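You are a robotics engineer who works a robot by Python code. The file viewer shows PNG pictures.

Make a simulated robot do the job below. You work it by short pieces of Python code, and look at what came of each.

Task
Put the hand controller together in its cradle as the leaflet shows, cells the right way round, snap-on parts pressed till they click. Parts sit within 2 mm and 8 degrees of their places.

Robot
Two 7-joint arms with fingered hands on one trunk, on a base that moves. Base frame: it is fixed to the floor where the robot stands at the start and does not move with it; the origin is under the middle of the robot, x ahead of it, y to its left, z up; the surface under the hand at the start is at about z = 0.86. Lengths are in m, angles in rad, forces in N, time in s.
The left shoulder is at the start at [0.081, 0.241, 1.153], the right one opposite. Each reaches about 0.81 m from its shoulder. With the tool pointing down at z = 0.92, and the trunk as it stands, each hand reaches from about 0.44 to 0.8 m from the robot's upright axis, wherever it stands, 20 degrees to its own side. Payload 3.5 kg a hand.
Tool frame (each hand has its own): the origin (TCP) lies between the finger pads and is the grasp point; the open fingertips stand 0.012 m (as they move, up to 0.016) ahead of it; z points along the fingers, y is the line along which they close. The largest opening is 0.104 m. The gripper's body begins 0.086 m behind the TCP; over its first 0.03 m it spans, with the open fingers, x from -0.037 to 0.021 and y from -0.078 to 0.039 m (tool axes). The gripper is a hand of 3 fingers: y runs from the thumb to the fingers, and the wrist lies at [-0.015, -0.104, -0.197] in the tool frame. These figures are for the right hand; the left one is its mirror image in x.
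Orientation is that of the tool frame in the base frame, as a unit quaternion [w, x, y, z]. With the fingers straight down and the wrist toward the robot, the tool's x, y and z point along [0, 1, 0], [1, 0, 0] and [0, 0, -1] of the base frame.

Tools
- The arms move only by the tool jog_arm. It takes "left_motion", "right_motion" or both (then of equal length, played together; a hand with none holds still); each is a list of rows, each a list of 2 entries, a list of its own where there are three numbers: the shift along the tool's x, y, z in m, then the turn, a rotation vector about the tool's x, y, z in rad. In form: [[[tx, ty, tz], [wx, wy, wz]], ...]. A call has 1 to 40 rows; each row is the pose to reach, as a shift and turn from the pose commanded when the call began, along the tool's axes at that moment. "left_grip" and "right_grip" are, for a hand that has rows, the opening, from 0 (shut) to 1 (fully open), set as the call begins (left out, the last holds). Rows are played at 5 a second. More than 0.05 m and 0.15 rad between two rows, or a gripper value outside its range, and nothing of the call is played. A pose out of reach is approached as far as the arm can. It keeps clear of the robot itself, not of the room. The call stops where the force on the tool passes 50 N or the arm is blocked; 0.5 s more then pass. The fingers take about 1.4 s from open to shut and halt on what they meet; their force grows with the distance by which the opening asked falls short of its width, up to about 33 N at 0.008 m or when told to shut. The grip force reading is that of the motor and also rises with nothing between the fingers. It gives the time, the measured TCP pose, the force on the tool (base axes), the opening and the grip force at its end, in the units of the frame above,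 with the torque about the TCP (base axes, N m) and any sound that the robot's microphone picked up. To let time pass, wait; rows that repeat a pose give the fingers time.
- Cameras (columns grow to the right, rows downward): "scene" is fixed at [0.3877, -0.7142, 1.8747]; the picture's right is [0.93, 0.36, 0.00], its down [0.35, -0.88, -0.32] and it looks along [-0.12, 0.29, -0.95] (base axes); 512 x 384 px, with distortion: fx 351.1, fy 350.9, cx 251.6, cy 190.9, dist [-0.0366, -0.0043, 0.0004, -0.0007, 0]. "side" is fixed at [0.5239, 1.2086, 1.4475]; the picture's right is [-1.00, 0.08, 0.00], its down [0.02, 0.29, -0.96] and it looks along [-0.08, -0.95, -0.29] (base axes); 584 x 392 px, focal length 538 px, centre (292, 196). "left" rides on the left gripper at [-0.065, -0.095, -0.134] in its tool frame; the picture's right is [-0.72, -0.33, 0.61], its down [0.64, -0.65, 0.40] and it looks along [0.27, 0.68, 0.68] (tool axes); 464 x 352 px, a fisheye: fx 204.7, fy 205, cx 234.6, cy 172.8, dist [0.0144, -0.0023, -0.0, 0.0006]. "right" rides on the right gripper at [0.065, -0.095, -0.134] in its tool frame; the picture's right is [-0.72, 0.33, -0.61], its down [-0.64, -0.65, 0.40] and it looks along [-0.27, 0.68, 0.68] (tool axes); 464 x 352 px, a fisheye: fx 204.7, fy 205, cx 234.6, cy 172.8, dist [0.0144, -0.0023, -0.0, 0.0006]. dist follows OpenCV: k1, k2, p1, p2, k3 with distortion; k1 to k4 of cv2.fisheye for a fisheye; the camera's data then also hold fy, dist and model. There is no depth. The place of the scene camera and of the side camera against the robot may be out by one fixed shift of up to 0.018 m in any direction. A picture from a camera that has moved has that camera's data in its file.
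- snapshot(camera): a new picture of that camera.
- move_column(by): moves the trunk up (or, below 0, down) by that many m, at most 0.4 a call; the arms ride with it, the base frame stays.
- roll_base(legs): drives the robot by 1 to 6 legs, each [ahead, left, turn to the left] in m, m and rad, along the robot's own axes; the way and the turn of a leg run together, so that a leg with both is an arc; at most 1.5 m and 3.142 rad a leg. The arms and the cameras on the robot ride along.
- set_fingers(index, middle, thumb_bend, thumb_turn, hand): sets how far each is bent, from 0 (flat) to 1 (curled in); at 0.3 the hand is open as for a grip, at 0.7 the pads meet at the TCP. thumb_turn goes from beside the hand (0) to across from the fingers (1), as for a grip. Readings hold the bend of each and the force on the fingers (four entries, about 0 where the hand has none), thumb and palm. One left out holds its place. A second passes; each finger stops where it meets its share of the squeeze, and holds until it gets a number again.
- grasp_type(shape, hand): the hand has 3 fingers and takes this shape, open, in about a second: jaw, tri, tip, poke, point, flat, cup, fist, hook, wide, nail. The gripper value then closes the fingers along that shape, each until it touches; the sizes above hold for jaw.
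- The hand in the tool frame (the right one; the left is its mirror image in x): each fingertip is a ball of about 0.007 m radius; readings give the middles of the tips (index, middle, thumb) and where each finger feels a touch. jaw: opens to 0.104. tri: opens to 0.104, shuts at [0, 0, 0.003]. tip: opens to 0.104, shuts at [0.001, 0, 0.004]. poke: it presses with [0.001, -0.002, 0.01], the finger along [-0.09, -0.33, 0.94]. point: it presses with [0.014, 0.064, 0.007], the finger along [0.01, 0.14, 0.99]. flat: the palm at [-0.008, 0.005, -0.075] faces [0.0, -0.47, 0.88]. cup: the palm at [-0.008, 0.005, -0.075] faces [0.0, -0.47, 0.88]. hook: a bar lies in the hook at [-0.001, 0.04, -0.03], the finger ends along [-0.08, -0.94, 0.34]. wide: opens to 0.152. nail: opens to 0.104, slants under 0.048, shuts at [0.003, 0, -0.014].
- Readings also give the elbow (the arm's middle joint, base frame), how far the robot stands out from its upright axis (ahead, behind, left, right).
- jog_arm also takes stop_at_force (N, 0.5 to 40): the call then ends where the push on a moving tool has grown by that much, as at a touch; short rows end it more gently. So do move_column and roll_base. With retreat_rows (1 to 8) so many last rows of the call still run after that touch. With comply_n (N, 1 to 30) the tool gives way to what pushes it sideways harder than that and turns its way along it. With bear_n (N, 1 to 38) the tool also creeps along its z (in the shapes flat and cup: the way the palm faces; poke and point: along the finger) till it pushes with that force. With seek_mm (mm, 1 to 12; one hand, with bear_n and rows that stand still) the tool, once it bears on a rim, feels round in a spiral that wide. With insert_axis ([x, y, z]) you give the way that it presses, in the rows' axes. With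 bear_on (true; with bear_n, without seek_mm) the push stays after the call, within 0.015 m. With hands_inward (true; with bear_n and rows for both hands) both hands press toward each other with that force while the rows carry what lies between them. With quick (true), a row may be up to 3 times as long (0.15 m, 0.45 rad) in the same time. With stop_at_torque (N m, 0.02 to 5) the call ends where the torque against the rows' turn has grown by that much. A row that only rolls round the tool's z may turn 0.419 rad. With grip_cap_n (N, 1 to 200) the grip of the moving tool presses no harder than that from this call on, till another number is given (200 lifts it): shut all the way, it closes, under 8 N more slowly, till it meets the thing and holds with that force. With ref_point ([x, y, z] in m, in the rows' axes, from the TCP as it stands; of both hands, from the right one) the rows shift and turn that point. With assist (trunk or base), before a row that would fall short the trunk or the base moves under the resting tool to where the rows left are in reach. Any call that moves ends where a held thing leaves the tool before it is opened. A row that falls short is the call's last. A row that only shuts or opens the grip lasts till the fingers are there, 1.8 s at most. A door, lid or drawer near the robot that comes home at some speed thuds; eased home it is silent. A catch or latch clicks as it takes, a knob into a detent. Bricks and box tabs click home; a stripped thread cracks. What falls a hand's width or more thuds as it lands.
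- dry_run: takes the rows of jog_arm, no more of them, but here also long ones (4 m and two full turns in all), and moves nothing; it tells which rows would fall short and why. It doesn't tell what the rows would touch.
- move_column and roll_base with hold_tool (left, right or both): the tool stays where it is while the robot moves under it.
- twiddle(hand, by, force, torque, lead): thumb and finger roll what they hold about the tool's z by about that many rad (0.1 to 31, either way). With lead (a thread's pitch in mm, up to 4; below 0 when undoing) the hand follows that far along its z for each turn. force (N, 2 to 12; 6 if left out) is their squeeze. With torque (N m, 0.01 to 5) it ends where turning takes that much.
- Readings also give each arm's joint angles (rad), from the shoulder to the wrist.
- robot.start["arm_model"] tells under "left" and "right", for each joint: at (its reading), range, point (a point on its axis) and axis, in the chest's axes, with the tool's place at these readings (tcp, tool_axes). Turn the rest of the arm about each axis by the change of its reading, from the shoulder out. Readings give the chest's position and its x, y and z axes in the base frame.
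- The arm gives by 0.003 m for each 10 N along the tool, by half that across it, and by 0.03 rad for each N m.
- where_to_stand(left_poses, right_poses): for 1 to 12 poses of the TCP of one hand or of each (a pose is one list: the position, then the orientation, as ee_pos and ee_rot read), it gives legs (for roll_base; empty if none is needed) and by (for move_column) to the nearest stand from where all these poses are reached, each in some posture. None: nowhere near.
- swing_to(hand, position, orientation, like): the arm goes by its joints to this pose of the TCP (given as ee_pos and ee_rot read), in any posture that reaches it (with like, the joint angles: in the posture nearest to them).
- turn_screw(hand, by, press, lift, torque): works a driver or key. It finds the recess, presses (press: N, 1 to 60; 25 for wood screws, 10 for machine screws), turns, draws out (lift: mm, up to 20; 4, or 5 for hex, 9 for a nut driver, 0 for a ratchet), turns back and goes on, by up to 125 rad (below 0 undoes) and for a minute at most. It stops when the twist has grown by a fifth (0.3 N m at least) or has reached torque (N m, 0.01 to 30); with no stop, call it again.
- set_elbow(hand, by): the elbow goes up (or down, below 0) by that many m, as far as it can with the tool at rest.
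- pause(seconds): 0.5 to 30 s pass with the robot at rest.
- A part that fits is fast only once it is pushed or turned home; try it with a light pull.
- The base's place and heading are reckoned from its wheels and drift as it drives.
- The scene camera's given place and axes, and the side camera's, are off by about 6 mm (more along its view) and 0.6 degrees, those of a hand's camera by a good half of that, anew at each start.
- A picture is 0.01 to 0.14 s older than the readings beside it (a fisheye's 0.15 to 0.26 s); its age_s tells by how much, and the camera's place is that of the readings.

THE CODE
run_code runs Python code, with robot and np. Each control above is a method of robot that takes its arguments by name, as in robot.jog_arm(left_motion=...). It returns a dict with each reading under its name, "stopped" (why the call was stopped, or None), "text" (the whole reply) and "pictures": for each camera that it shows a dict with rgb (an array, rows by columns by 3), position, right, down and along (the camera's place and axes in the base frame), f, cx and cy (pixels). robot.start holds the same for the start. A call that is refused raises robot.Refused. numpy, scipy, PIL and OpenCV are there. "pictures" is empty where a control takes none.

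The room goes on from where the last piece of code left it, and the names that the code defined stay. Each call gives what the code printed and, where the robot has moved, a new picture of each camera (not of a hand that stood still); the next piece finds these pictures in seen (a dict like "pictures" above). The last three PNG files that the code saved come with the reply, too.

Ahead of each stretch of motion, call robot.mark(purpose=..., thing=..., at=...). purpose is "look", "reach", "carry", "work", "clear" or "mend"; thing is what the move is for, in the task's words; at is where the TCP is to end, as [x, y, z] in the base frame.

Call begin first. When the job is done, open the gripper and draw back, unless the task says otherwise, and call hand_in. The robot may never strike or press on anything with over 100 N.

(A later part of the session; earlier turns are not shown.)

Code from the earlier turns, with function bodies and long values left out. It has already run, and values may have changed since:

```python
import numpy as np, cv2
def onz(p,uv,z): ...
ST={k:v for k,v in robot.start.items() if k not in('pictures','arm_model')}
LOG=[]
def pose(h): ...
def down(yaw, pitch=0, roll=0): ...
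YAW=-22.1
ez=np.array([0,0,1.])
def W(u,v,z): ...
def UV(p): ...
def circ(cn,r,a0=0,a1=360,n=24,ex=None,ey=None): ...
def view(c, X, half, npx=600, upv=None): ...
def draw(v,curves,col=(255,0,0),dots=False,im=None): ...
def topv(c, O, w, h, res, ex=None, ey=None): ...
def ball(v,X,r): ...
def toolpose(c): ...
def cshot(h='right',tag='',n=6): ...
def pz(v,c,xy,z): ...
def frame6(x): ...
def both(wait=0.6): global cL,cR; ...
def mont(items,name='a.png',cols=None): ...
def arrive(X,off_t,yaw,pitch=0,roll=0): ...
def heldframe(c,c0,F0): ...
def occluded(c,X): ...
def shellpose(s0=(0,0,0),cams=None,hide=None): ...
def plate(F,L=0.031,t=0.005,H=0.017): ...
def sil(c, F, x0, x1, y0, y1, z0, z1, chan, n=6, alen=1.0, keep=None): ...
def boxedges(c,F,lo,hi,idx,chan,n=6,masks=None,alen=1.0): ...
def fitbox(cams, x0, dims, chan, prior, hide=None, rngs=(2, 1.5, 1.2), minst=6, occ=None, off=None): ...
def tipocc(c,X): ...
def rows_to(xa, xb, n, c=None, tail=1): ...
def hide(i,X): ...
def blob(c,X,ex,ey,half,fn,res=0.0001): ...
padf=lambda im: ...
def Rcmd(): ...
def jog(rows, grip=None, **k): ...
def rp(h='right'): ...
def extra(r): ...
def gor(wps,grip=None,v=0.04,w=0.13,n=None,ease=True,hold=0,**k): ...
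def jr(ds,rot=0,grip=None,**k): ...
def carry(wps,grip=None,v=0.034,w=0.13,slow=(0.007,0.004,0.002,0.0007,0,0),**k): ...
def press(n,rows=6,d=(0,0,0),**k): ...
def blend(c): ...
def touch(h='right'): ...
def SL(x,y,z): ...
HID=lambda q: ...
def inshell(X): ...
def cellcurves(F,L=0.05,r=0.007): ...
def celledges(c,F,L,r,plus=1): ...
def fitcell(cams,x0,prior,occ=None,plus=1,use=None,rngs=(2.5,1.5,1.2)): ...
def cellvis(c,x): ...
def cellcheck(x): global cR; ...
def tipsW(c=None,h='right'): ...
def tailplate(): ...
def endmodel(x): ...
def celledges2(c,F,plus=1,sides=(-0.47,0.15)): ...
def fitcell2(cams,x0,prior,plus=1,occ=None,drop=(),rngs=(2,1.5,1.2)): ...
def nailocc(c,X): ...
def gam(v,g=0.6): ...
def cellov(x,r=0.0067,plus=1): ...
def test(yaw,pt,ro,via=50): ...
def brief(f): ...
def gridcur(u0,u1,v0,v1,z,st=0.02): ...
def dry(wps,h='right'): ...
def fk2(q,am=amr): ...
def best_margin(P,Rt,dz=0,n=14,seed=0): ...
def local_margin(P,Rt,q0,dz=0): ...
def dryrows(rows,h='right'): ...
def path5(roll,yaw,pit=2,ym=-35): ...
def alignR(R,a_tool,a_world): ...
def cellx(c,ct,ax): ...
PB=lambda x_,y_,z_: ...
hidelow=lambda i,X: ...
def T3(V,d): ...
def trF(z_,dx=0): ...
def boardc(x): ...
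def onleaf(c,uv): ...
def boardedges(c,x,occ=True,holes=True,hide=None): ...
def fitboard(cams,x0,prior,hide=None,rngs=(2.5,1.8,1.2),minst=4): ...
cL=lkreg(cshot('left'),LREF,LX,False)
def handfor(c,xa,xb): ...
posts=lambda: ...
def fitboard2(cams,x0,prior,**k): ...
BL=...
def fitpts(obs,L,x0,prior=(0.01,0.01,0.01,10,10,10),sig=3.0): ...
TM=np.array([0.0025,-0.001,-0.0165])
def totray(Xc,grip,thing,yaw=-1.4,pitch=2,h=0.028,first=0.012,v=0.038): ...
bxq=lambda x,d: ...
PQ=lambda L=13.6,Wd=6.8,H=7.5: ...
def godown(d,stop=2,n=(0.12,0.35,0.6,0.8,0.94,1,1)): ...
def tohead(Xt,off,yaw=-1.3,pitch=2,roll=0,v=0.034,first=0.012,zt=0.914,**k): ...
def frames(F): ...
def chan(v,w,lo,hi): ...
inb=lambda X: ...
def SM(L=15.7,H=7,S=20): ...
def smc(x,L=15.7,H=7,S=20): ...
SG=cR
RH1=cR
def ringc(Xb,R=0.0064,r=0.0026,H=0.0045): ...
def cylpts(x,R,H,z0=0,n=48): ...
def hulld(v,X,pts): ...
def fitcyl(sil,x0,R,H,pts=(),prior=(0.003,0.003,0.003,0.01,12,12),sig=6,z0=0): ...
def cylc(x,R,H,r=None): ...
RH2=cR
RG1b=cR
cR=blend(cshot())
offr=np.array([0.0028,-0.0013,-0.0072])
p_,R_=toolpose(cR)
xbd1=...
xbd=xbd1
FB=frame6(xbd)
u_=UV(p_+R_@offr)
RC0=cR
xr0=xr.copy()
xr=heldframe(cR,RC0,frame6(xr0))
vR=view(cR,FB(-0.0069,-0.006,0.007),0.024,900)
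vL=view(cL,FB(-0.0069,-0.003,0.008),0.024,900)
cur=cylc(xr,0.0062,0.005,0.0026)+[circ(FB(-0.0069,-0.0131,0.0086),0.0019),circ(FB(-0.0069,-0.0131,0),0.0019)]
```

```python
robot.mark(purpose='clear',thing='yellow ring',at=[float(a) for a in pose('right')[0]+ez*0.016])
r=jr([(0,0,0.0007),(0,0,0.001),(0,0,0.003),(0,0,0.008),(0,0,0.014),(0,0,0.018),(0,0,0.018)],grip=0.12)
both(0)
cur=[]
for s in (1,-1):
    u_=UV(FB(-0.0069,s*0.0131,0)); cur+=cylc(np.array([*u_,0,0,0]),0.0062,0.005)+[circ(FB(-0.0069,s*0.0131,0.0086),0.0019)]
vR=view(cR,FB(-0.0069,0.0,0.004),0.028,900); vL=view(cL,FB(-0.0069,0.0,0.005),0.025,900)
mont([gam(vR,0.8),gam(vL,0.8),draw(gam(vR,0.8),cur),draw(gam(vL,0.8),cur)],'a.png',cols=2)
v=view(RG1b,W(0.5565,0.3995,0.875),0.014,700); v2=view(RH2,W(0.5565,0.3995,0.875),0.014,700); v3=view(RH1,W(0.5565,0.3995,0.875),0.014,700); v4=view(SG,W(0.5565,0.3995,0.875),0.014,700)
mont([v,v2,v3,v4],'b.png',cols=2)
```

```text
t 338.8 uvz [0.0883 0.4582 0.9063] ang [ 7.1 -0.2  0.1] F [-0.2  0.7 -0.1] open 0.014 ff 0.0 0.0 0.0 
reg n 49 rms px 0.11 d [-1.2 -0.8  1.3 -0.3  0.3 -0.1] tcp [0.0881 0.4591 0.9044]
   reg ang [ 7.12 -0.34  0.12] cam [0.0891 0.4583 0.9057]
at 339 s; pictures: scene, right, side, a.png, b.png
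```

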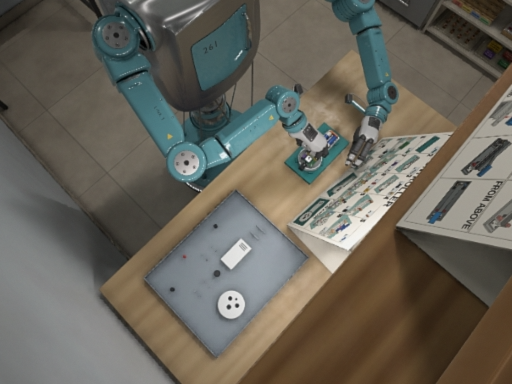

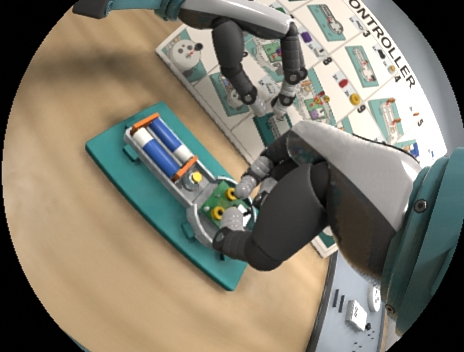

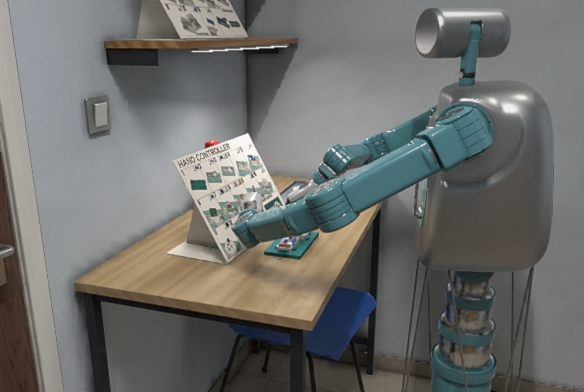

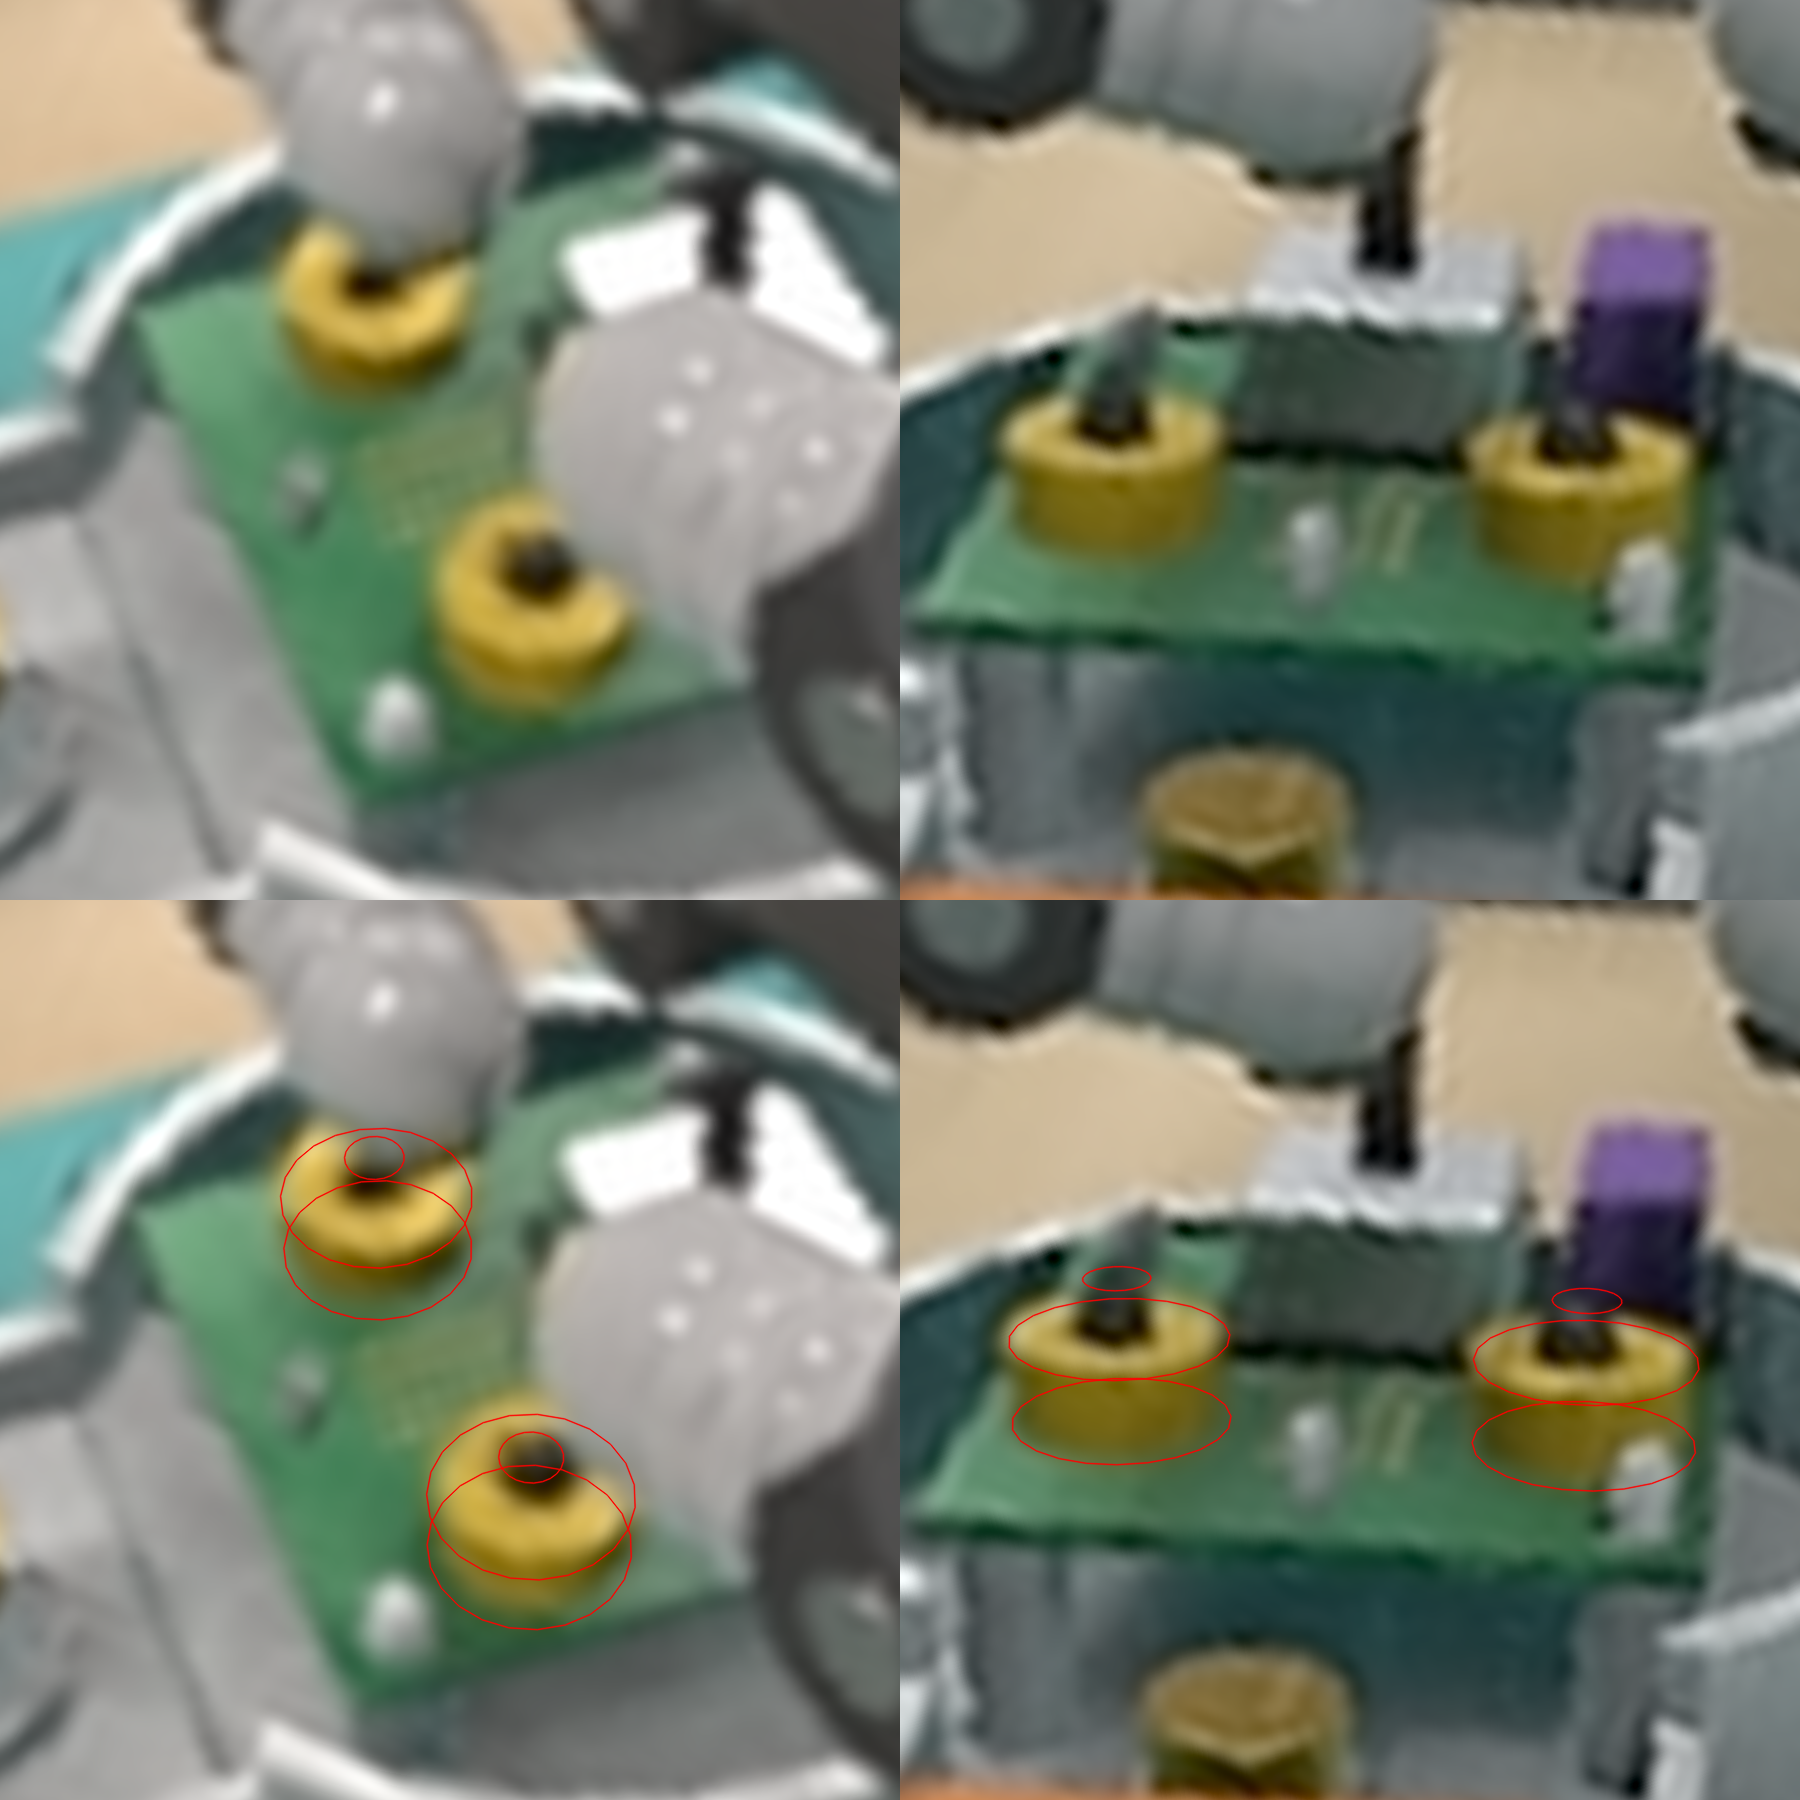

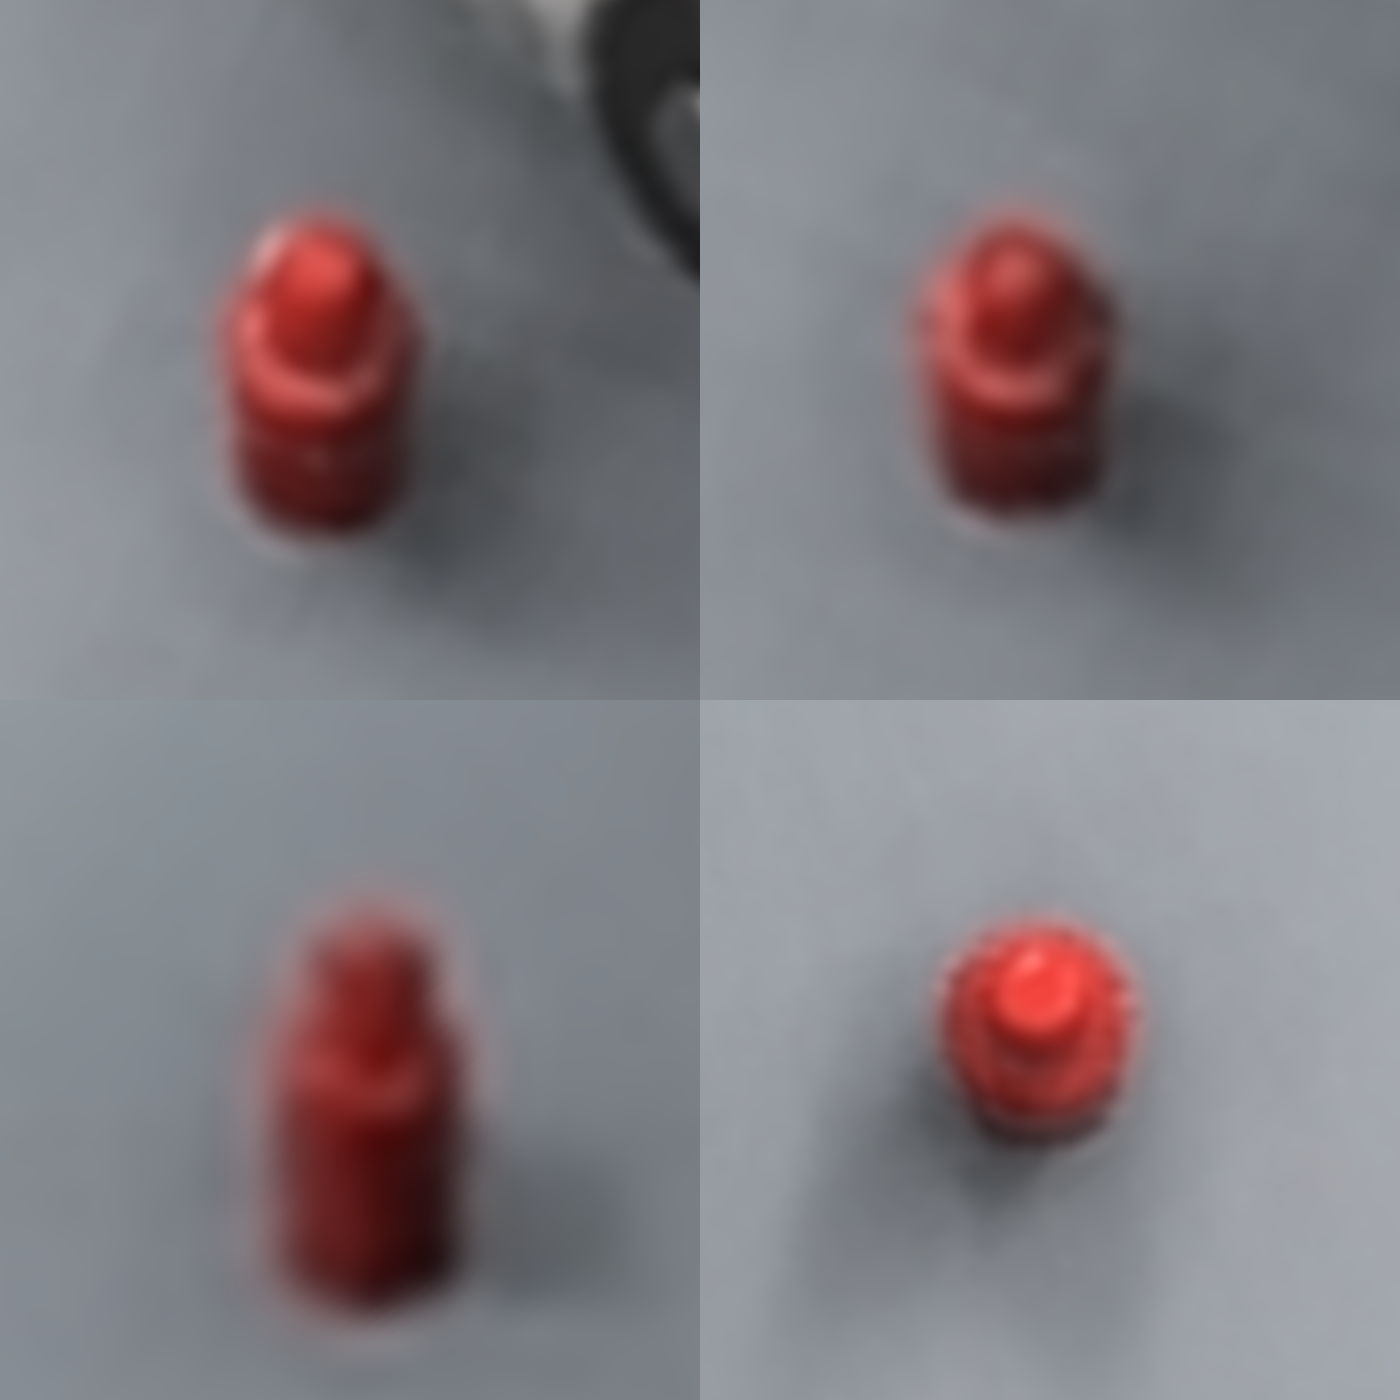

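```python
def ledc(x,R=0.00375,H=0.010,r=0.00235,T_=0.0153):
    F=frame6(x); k=dict(ex=F.R[:,0],ey=F.R[:,1])
    return [circ(F(0,0,0),R,**k),circ(F(0,0,H),R,**k),circ(F(0,0,H),r,**k),circ(F(0,0,T_),r,**k)]
ims=[]
for vv,c_,bot in [(v,RG1b,(321,540)),(v2,RH2,(320,522)),(v3,RH1,(365,625)),(v4,SG,(338,447))]:
    e=W(*pz(vv,c_,bot,0.8677)); dd=e-c_['position']; dd[2]=0; dd/=np.linalg.norm(dd); ctr=UV(e+dd*0.00375); print(ctr.round(4))
    ims.append(draw(vv,ledc([*ctr,0,0,0])))
mont(ims,'b.png',cols=2)
```

```text
[0.5551 0.3988 0.8677]
[0.5552 0.3993 0.8677]
[0.5515 0.3978 0.8677]
[0.5555 0.3989 0.8677]
at 339 s; pictures: b.png
```

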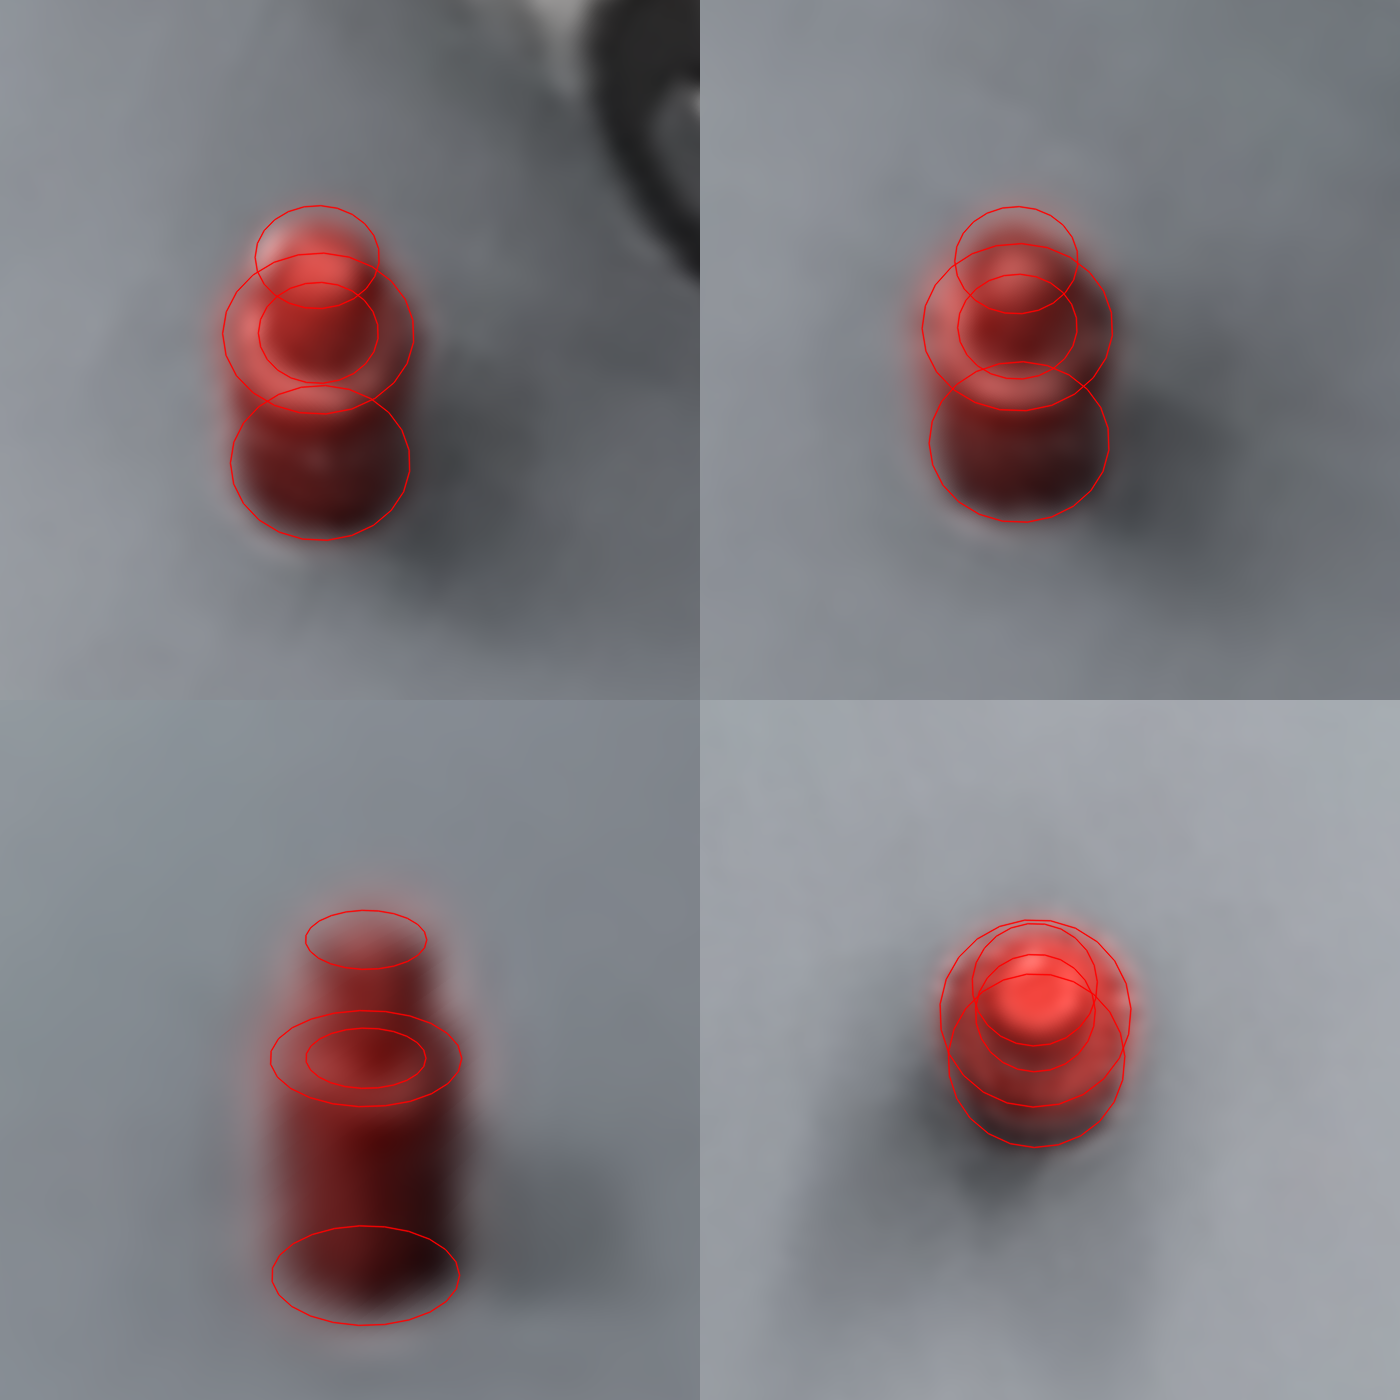

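```python
def tray_top(c_,u0,v0,w,h,z,res=0.00025,name='a.png'):
    tv=topv(c_,W(u0,v0,z),w,h,res); a=np.ascontiguousarray(np.clip(tv['rgb'],0,255).astype(np.uint8))
    for u in np.arange(np.ceil((u0-w/2)/0.01)*0.01,u0+w/2,0.01):
        x=int((u-u0+w/2)/res); cv2.line(a,(x,0),(x,12),(255,0,0),1); cv2.putText(a,'%.2f'%u,(x-15,25),0,0.35,(255,0,0))
    for v_ in np.arange(np.ceil((v0-h/2)/0.01)*0.01,v0+h/2,0.01):
        y=int((v0+h/2-v_)/res); cv2.line(a,(0,y),(12,y),(255,0,0),1); cv2.putText(a,'%.2f'%v_,(14,y+4),0,0.35,(255,0,0))
    return a
mont([tray_top(RH2,0.54,0.39,0.24,0.14,0.8677),tray_top(RH1,0.46,0.39,0.24,0.14,0.8677)],'a.png',cols=1)
print(UV(RH2['position']),UV(RH1['position']))
```

```text
[0.5447 0.3275 1.0109] [0.33   0.3511 1.009 ]
at 339 s; pictures: a.png
```

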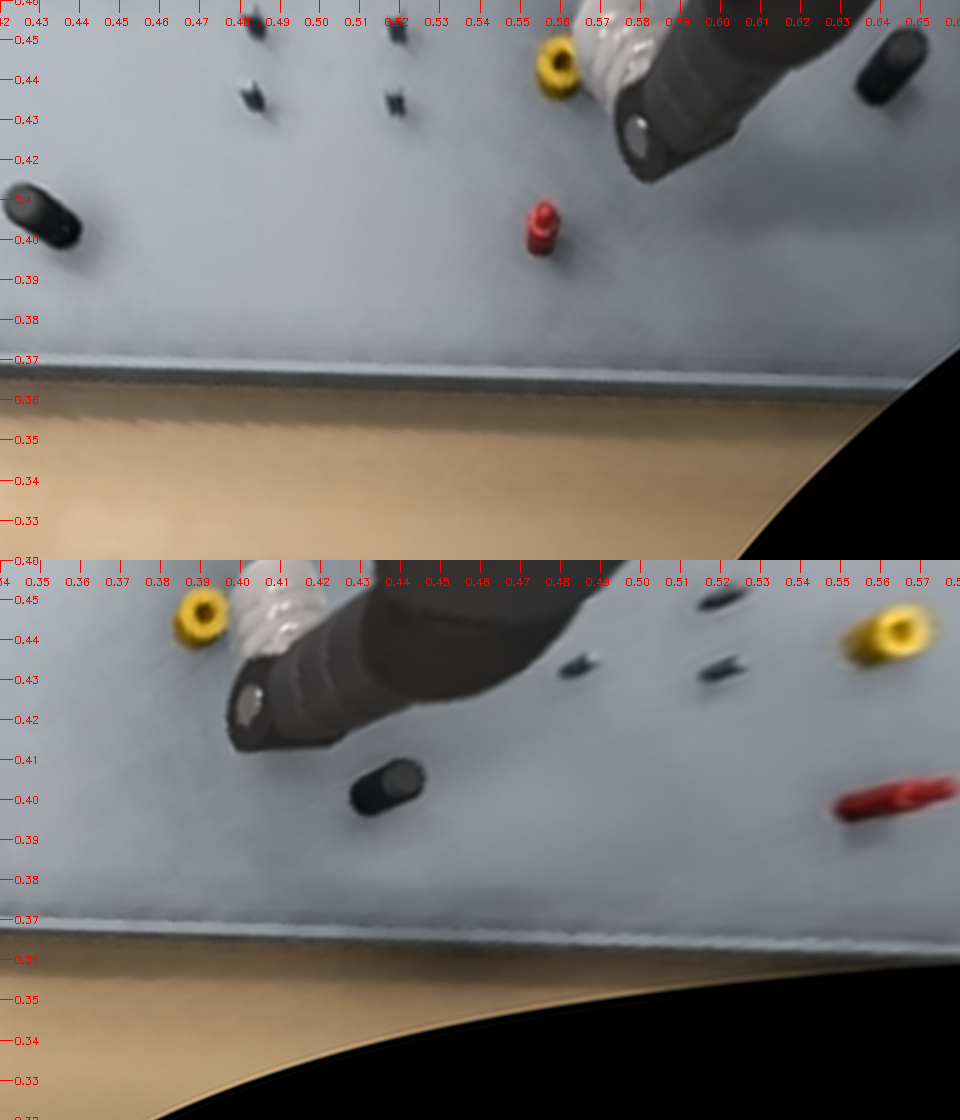

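```python
XL=W(0.5552,0.3985,0.8677+0.0132)
p0,R0=pose('right')
for yw in (62,-62):
    pa,Ra=arrive(XL+ez*0.02,TM,yw,2,0); pg,_=arrive(XL,TM,yw,2,0)
    print(yw); dry([(W(0.28,0.44,0.915),down(YAW+yw/2,2,0)),(pa,Ra),(pg,Ra)])
pa,Ra=arrive(FB(-0.0069,0.0131,0.02),TM,90,2,0)
print('head 90'); dry([(pa+ez*0.02,Ra),(pa,Ra)])
```

```text
62
-62
head 90
at 339 s; pictures: scene, side
```

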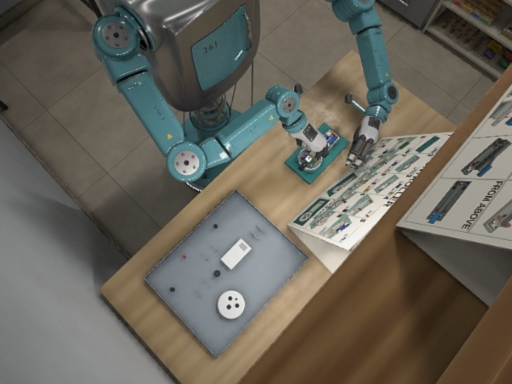

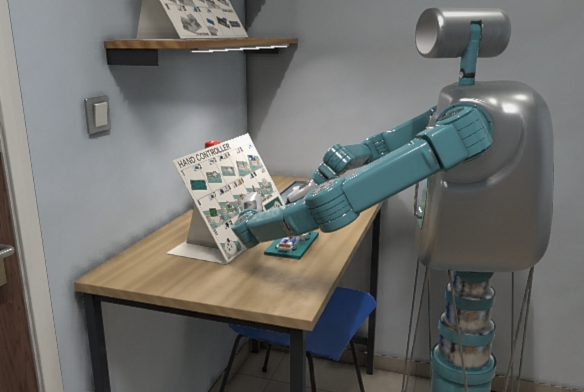

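```python
for yw in (62,-62):
    pa,Ra=arrive(XL+ez*0.02,TM,yw,2,0); pg,_=arrive(XL,TM,yw,2,0)
    print(yw, str(dry([(W(0.28,0.44,0.915),down(YAW+yw/2,2,0)),(pa,Ra),(pg,Ra)]))[:600])
pa,Ra=arrive(FB(-0.0069,0.0131,0.02),TM,90,2,0)
print('head 90', str(dry([(pa+ez*0.02,Ra),(pa,Ra)]))[:600])
print(ST['right_joint angles'], ST.get('right_elbow'))
```

```text
62 (3, 'every row is in reach')
-62 (3, 'every row is in reach')
head 90 (2, 'every row is in reach')
[1.112, 0.3, -1.377, 1.81, 0.431, -1.501, 1.267] [0.1212, -0.4662, 1.0799]
at 339 s; pictures: scene, side
```

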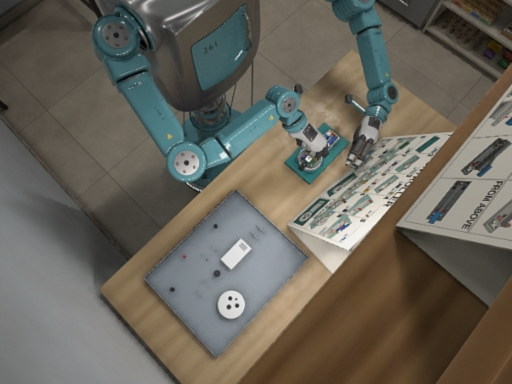

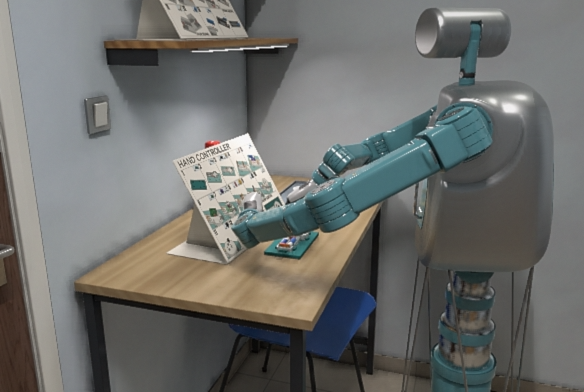

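```python
scn=seen['scene']; print(scn.keys())
mont([cv2.resize(scn['rgb'],None,fx=3,fy=3,interpolation=cv2.INTER_CUBIC)],'a.png')
for px in [(0,125),(40,190),(95,272)]:
    try: X=onz(scn,np.array(px,float),0.0); print(px,X.round(3),UV(X).round(3))
    except Exception as e: print(e)
for l in LOG[-22:]:
    if 'right_elbow' in l: print(l['t'],UV(np.array(l['right_ee_pos'])).round(3),UV(np.array(l['right_elbow'])).round(3),l['right_joint angles'])
```

```text
dict_keys(['position', 'right', 'down', 'along', 'f', 'cx', 'cy', 'fy', 'dist', 'model', 'age_s', 'rgb'])
(0, 125) [-1.434 -0.298  0.   ] [ 0.816 -1.217  0.   ]
(40, 190) [-0.966 -0.568  0.   ] [ 0.89  -0.682  0.   ]
(95, 272) [-0.444 -0.853  0.   ] [ 0.957 -0.09   0.   ]
298.1 [0.106 0.472 0.896] [0.398 0.284 1.08 ] [1.105, 0.333, -1.426, 1.812, 0.325, -1.489, 1.356]
299.1 [0.107 0.473 0.896] [0.398 0.284 1.08 ] [1.105, 0.333, -1.424, 1.805, 0.325, -1.484, 1.353]
300.9 [0.107 0.474 0.892] [0.394 0.284 1.077] [1.096, 0.333, -1.428, 1.798, 0.314, -1.471, 1.354]
301.4 [0.107 0.474 0.892] [0.394 0.284 1.077] [1.096, 0.332, -1.426, 1.798, 0.316, -1.475, 1.354]
303.6 [0.107 0.475 0.902] [0.398 0.284 1.081] [1.11, 0.335, -1.412, 1.819, 0.333, -1.499, 1.344]
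306.8 [0.394 0.448 0.881] [0.589 0.142 1.148] [0.944, 1.185, -1.281, 2.039, 0.52, -0.956, 1.138]
308.4 [0.392 0.445 0.858] [0.588 0.142 1.143] [0.925, 1.162, -1.332, 2.002, 0.449, -0.918, 1.189]
309.4 [0.392 0.444 0.858] [0.588 0.142 1.143] [0.923, 1.162, -1.332, 2.0, 0.45, -0.916, 1.189]
310.8 [0.391 0.444 0.858] [0.589 0.139 1.141] [0.923, 1.161, -1.332, 2.002, 0.447, -0.918, 1.19]
312.3 [0.39  0.446 0.879] [0.593 0.142 1.149] [0.956, 1.183, -1.311, 2.047, 0.503, -0.958, 1.162]
316.3 [0.089 0.487 0.896] [0.341 0.291 1.074] [1.1, 0.154, -1.375, 1.613, 0.314, -1.67, 1.531]
317.1 [0.087 0.483 0.895] [0.342 0.292 1.076] [1.108, 0.157, -1.393, 1.618, 0.323, -1.669, 1.548]
318.4 [0.088 0.485 0.89 ] [0.345 0.289 1.075] [1.101, 0.157, -1.396, 1.606, 0.316, -1.655, 1.548]
320.6 [0.09  0.484 0.906] [0.347 0.291 1.082] [1.119, 0.159, -1.374, 1.634, 0.335, -1.691, 1.534]
325.0 [0.561 0.442 0.882] [0.615 0.092 1.194] [0.991, 1.412, -1.316, 1.515, 1.902, -0.531, -0.632]
326.6 [0.562 0.444 0.858] [0.611 0.099 1.181] [0.944, 1.363, -1.314, 1.45, 1.95, -0.494, -0.705]
328.6 [0.561 0.443 0.857] [0.611 0.099 1.181] [0.942, 1.363, -1.314, 1.45, 1.95, -0.492, -0.707]
330.1 [0.562 0.443 0.884] [0.616 0.092 1.192] [0.979, 1.407, -1.297, 1.506, 1.902, -0.539, -0.637]
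334.8 [0.087 0.458 0.893] [0.386 0.282 1.074] [1.086, 0.295, -1.381, 1.787, 0.403, -1.478, 1.264]
335.6 [0.088 0.459 0.895] [0.386 0.283 1.075] [1.086, 0.3, -1.379, 1.791, 0.403, -1.478, 1.262]
336.8 [0.088 0.459 0.888] [0.388 0.281 1.07 ] [1.077, 0.298, -1.384, 1.78, 0.394, -1.466, 1.262]
338.8 [0.088 0.458 0.906] [0.386 0.288 1.08 ] [1.112, 0.3, -1.377, 1.81, 0.431, -1.501, 1.267]
at 339 s; pictures: a.png
```

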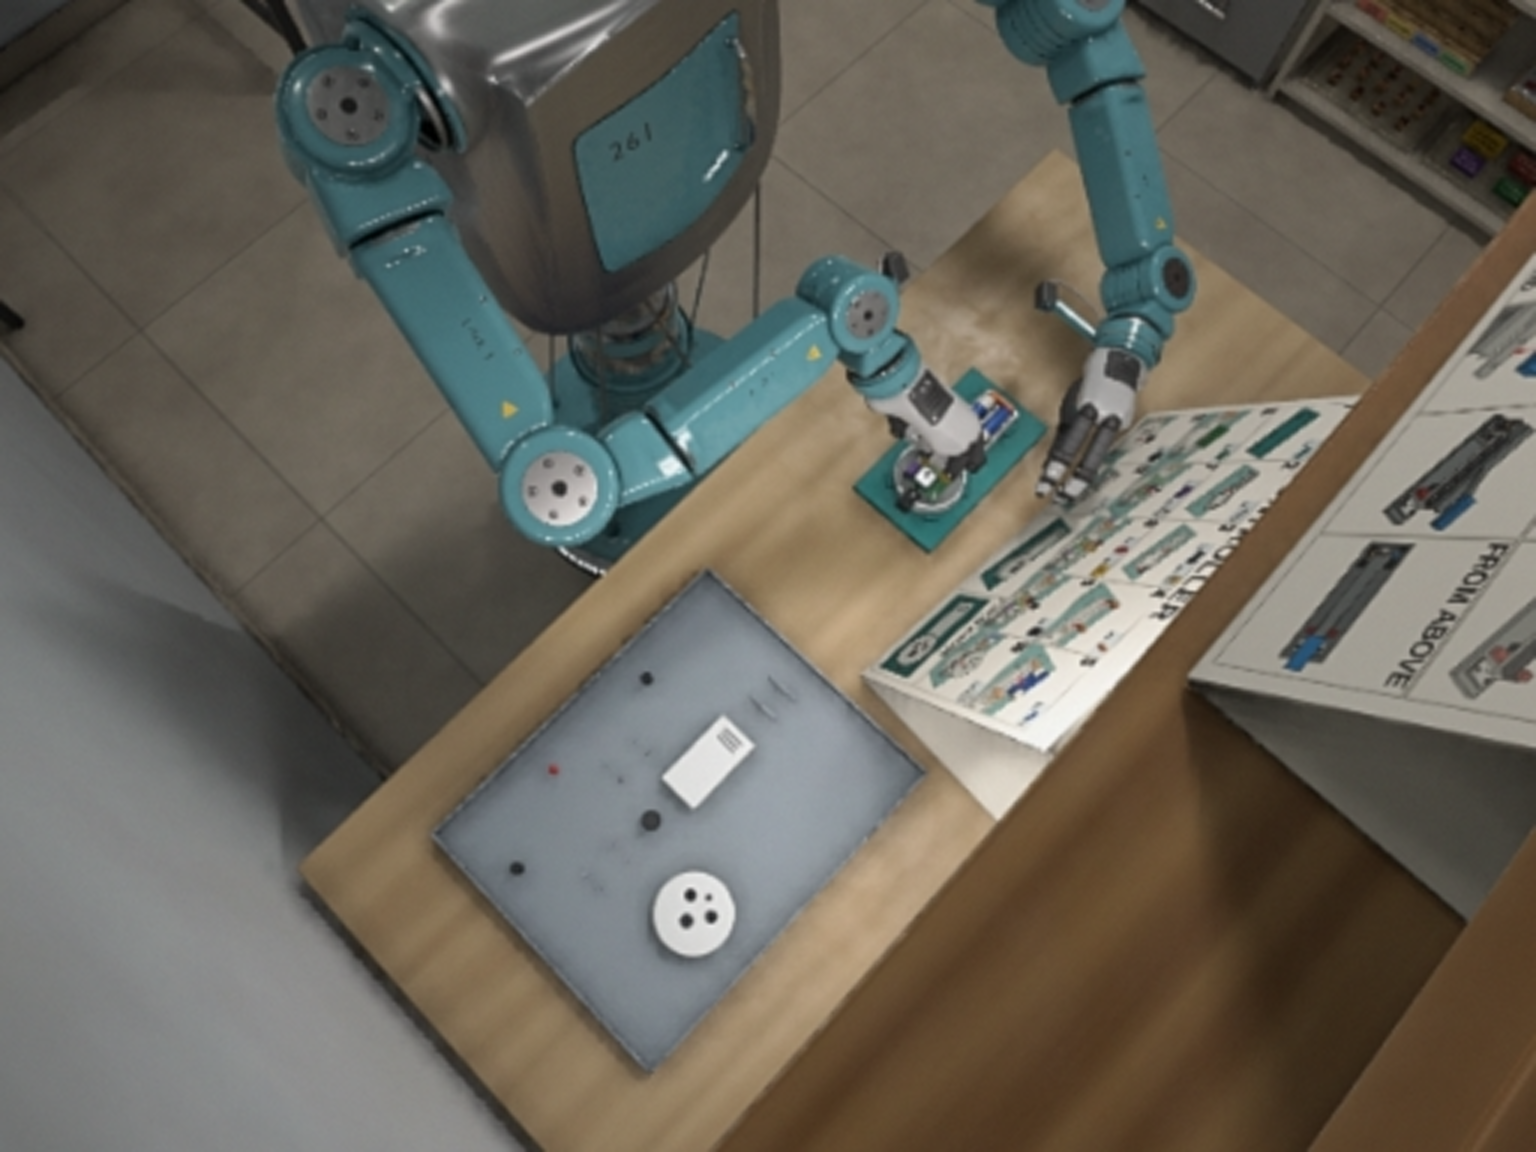

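```python
r=totray(XL,0.14,'red LED',yaw=-65,pitch=2,h=0.024,first=0.006)
cR=blend(cshot()); LH=cR
tw=tipsW(cR); print([UV(t).round(4) for t in tw]); p_,R_=toolpose(cR); print(UV(p_+R_@TM))
v=view(cR,W(0.5552,0.399,0.882),0.03,1000)
mont([draw(gam(v,0.9),ledc([0.5552,0.399,0.8677,0,0,0]),col=(0,255,0))],'a.png')
```

```text
t 343.1 uvz [0.5555 0.3962 0.889 ] ang [-64.9   2.    0.9] F [ 0.8  0.1 -0.2] open 0.0152 ff 0.1 0.0 0.0 
[array([0.5679, 0.4047, 0.9053]), array([0.5542, 0.3857, 0.937 ]), array([0.5409, 0.3918, 0.9049])]
[0.5533 0.3981 0.9049]
at 343 s; pictures: scene, right, side, a.png
```

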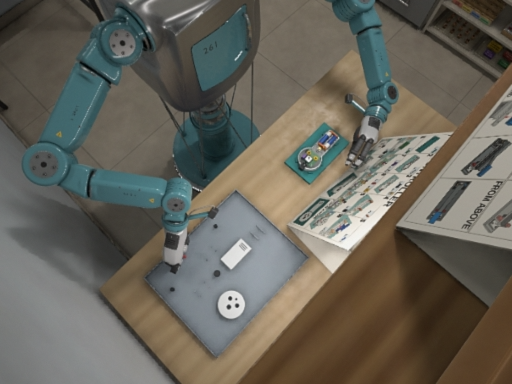

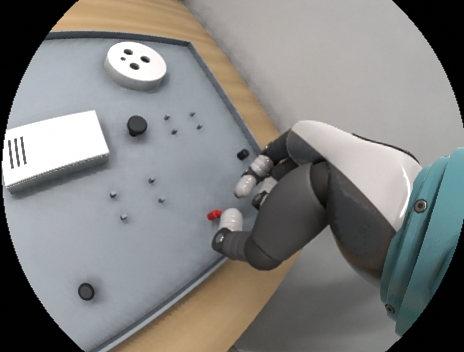

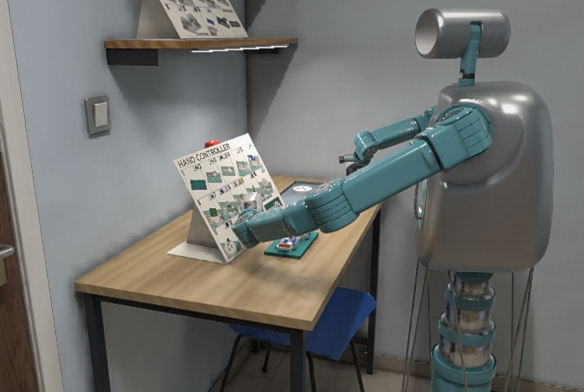

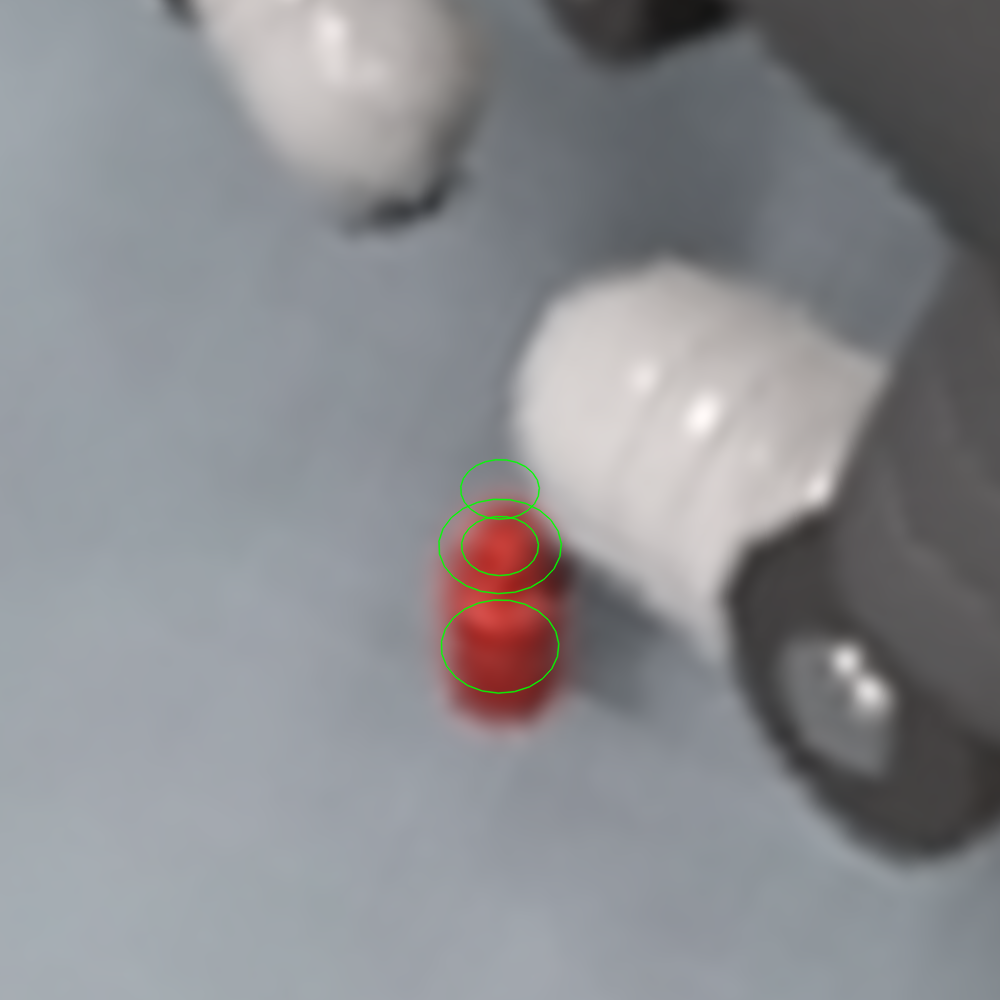

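```python
ul=(pz(v,cR,(504,684),0.8677)+pz(v,cR,(504,585),0.8777))/2; print(ul)
um=UV(p_+R_@np.array([0.0032,-0.0012,-0.0165])); d=[ul[0]-um[0],ul[1]-um[1],0.8809-um[2]]; print(np.round(d,4))
r=godown(d)
cR=blend(cshot()); LG=cR
tw=tipsW(cR); print([UV(t).round(4) for t in tw]); p_,R_=toolpose(cR); print(UV(p_+R_@np.array([0.0032,-0.0012,-0.0165])))
v=view(cR,W(ul[0],ul[1],0.878),0.022,1000)
mont([draw(gam(v,0.9),ledc([ul[0],ul[1],0.8677,0,0,0])+[ball(v,t,0.007) for t in (tw[0],tw[2])],col=(0,255,0))],'a.png')
```

```text
[0.5521 0.3991 0.8727]
[-0.0007  0.0004 -0.024 ]
t 344.8 uvz [0.5551 0.3985 0.8649] ang [-64.9   2.    0.9] F [0.  0.4 0. ] open 0.0152 ff 0.0 0.0 0.0 
[array([0.5674, 0.4056, 0.8814]), array([0.5536, 0.3865, 0.9131]), array([0.5403, 0.3927, 0.881 ])]
[0.5522 0.3995 0.8811]
at 345 s; pictures: scene, right, side, a.png
```

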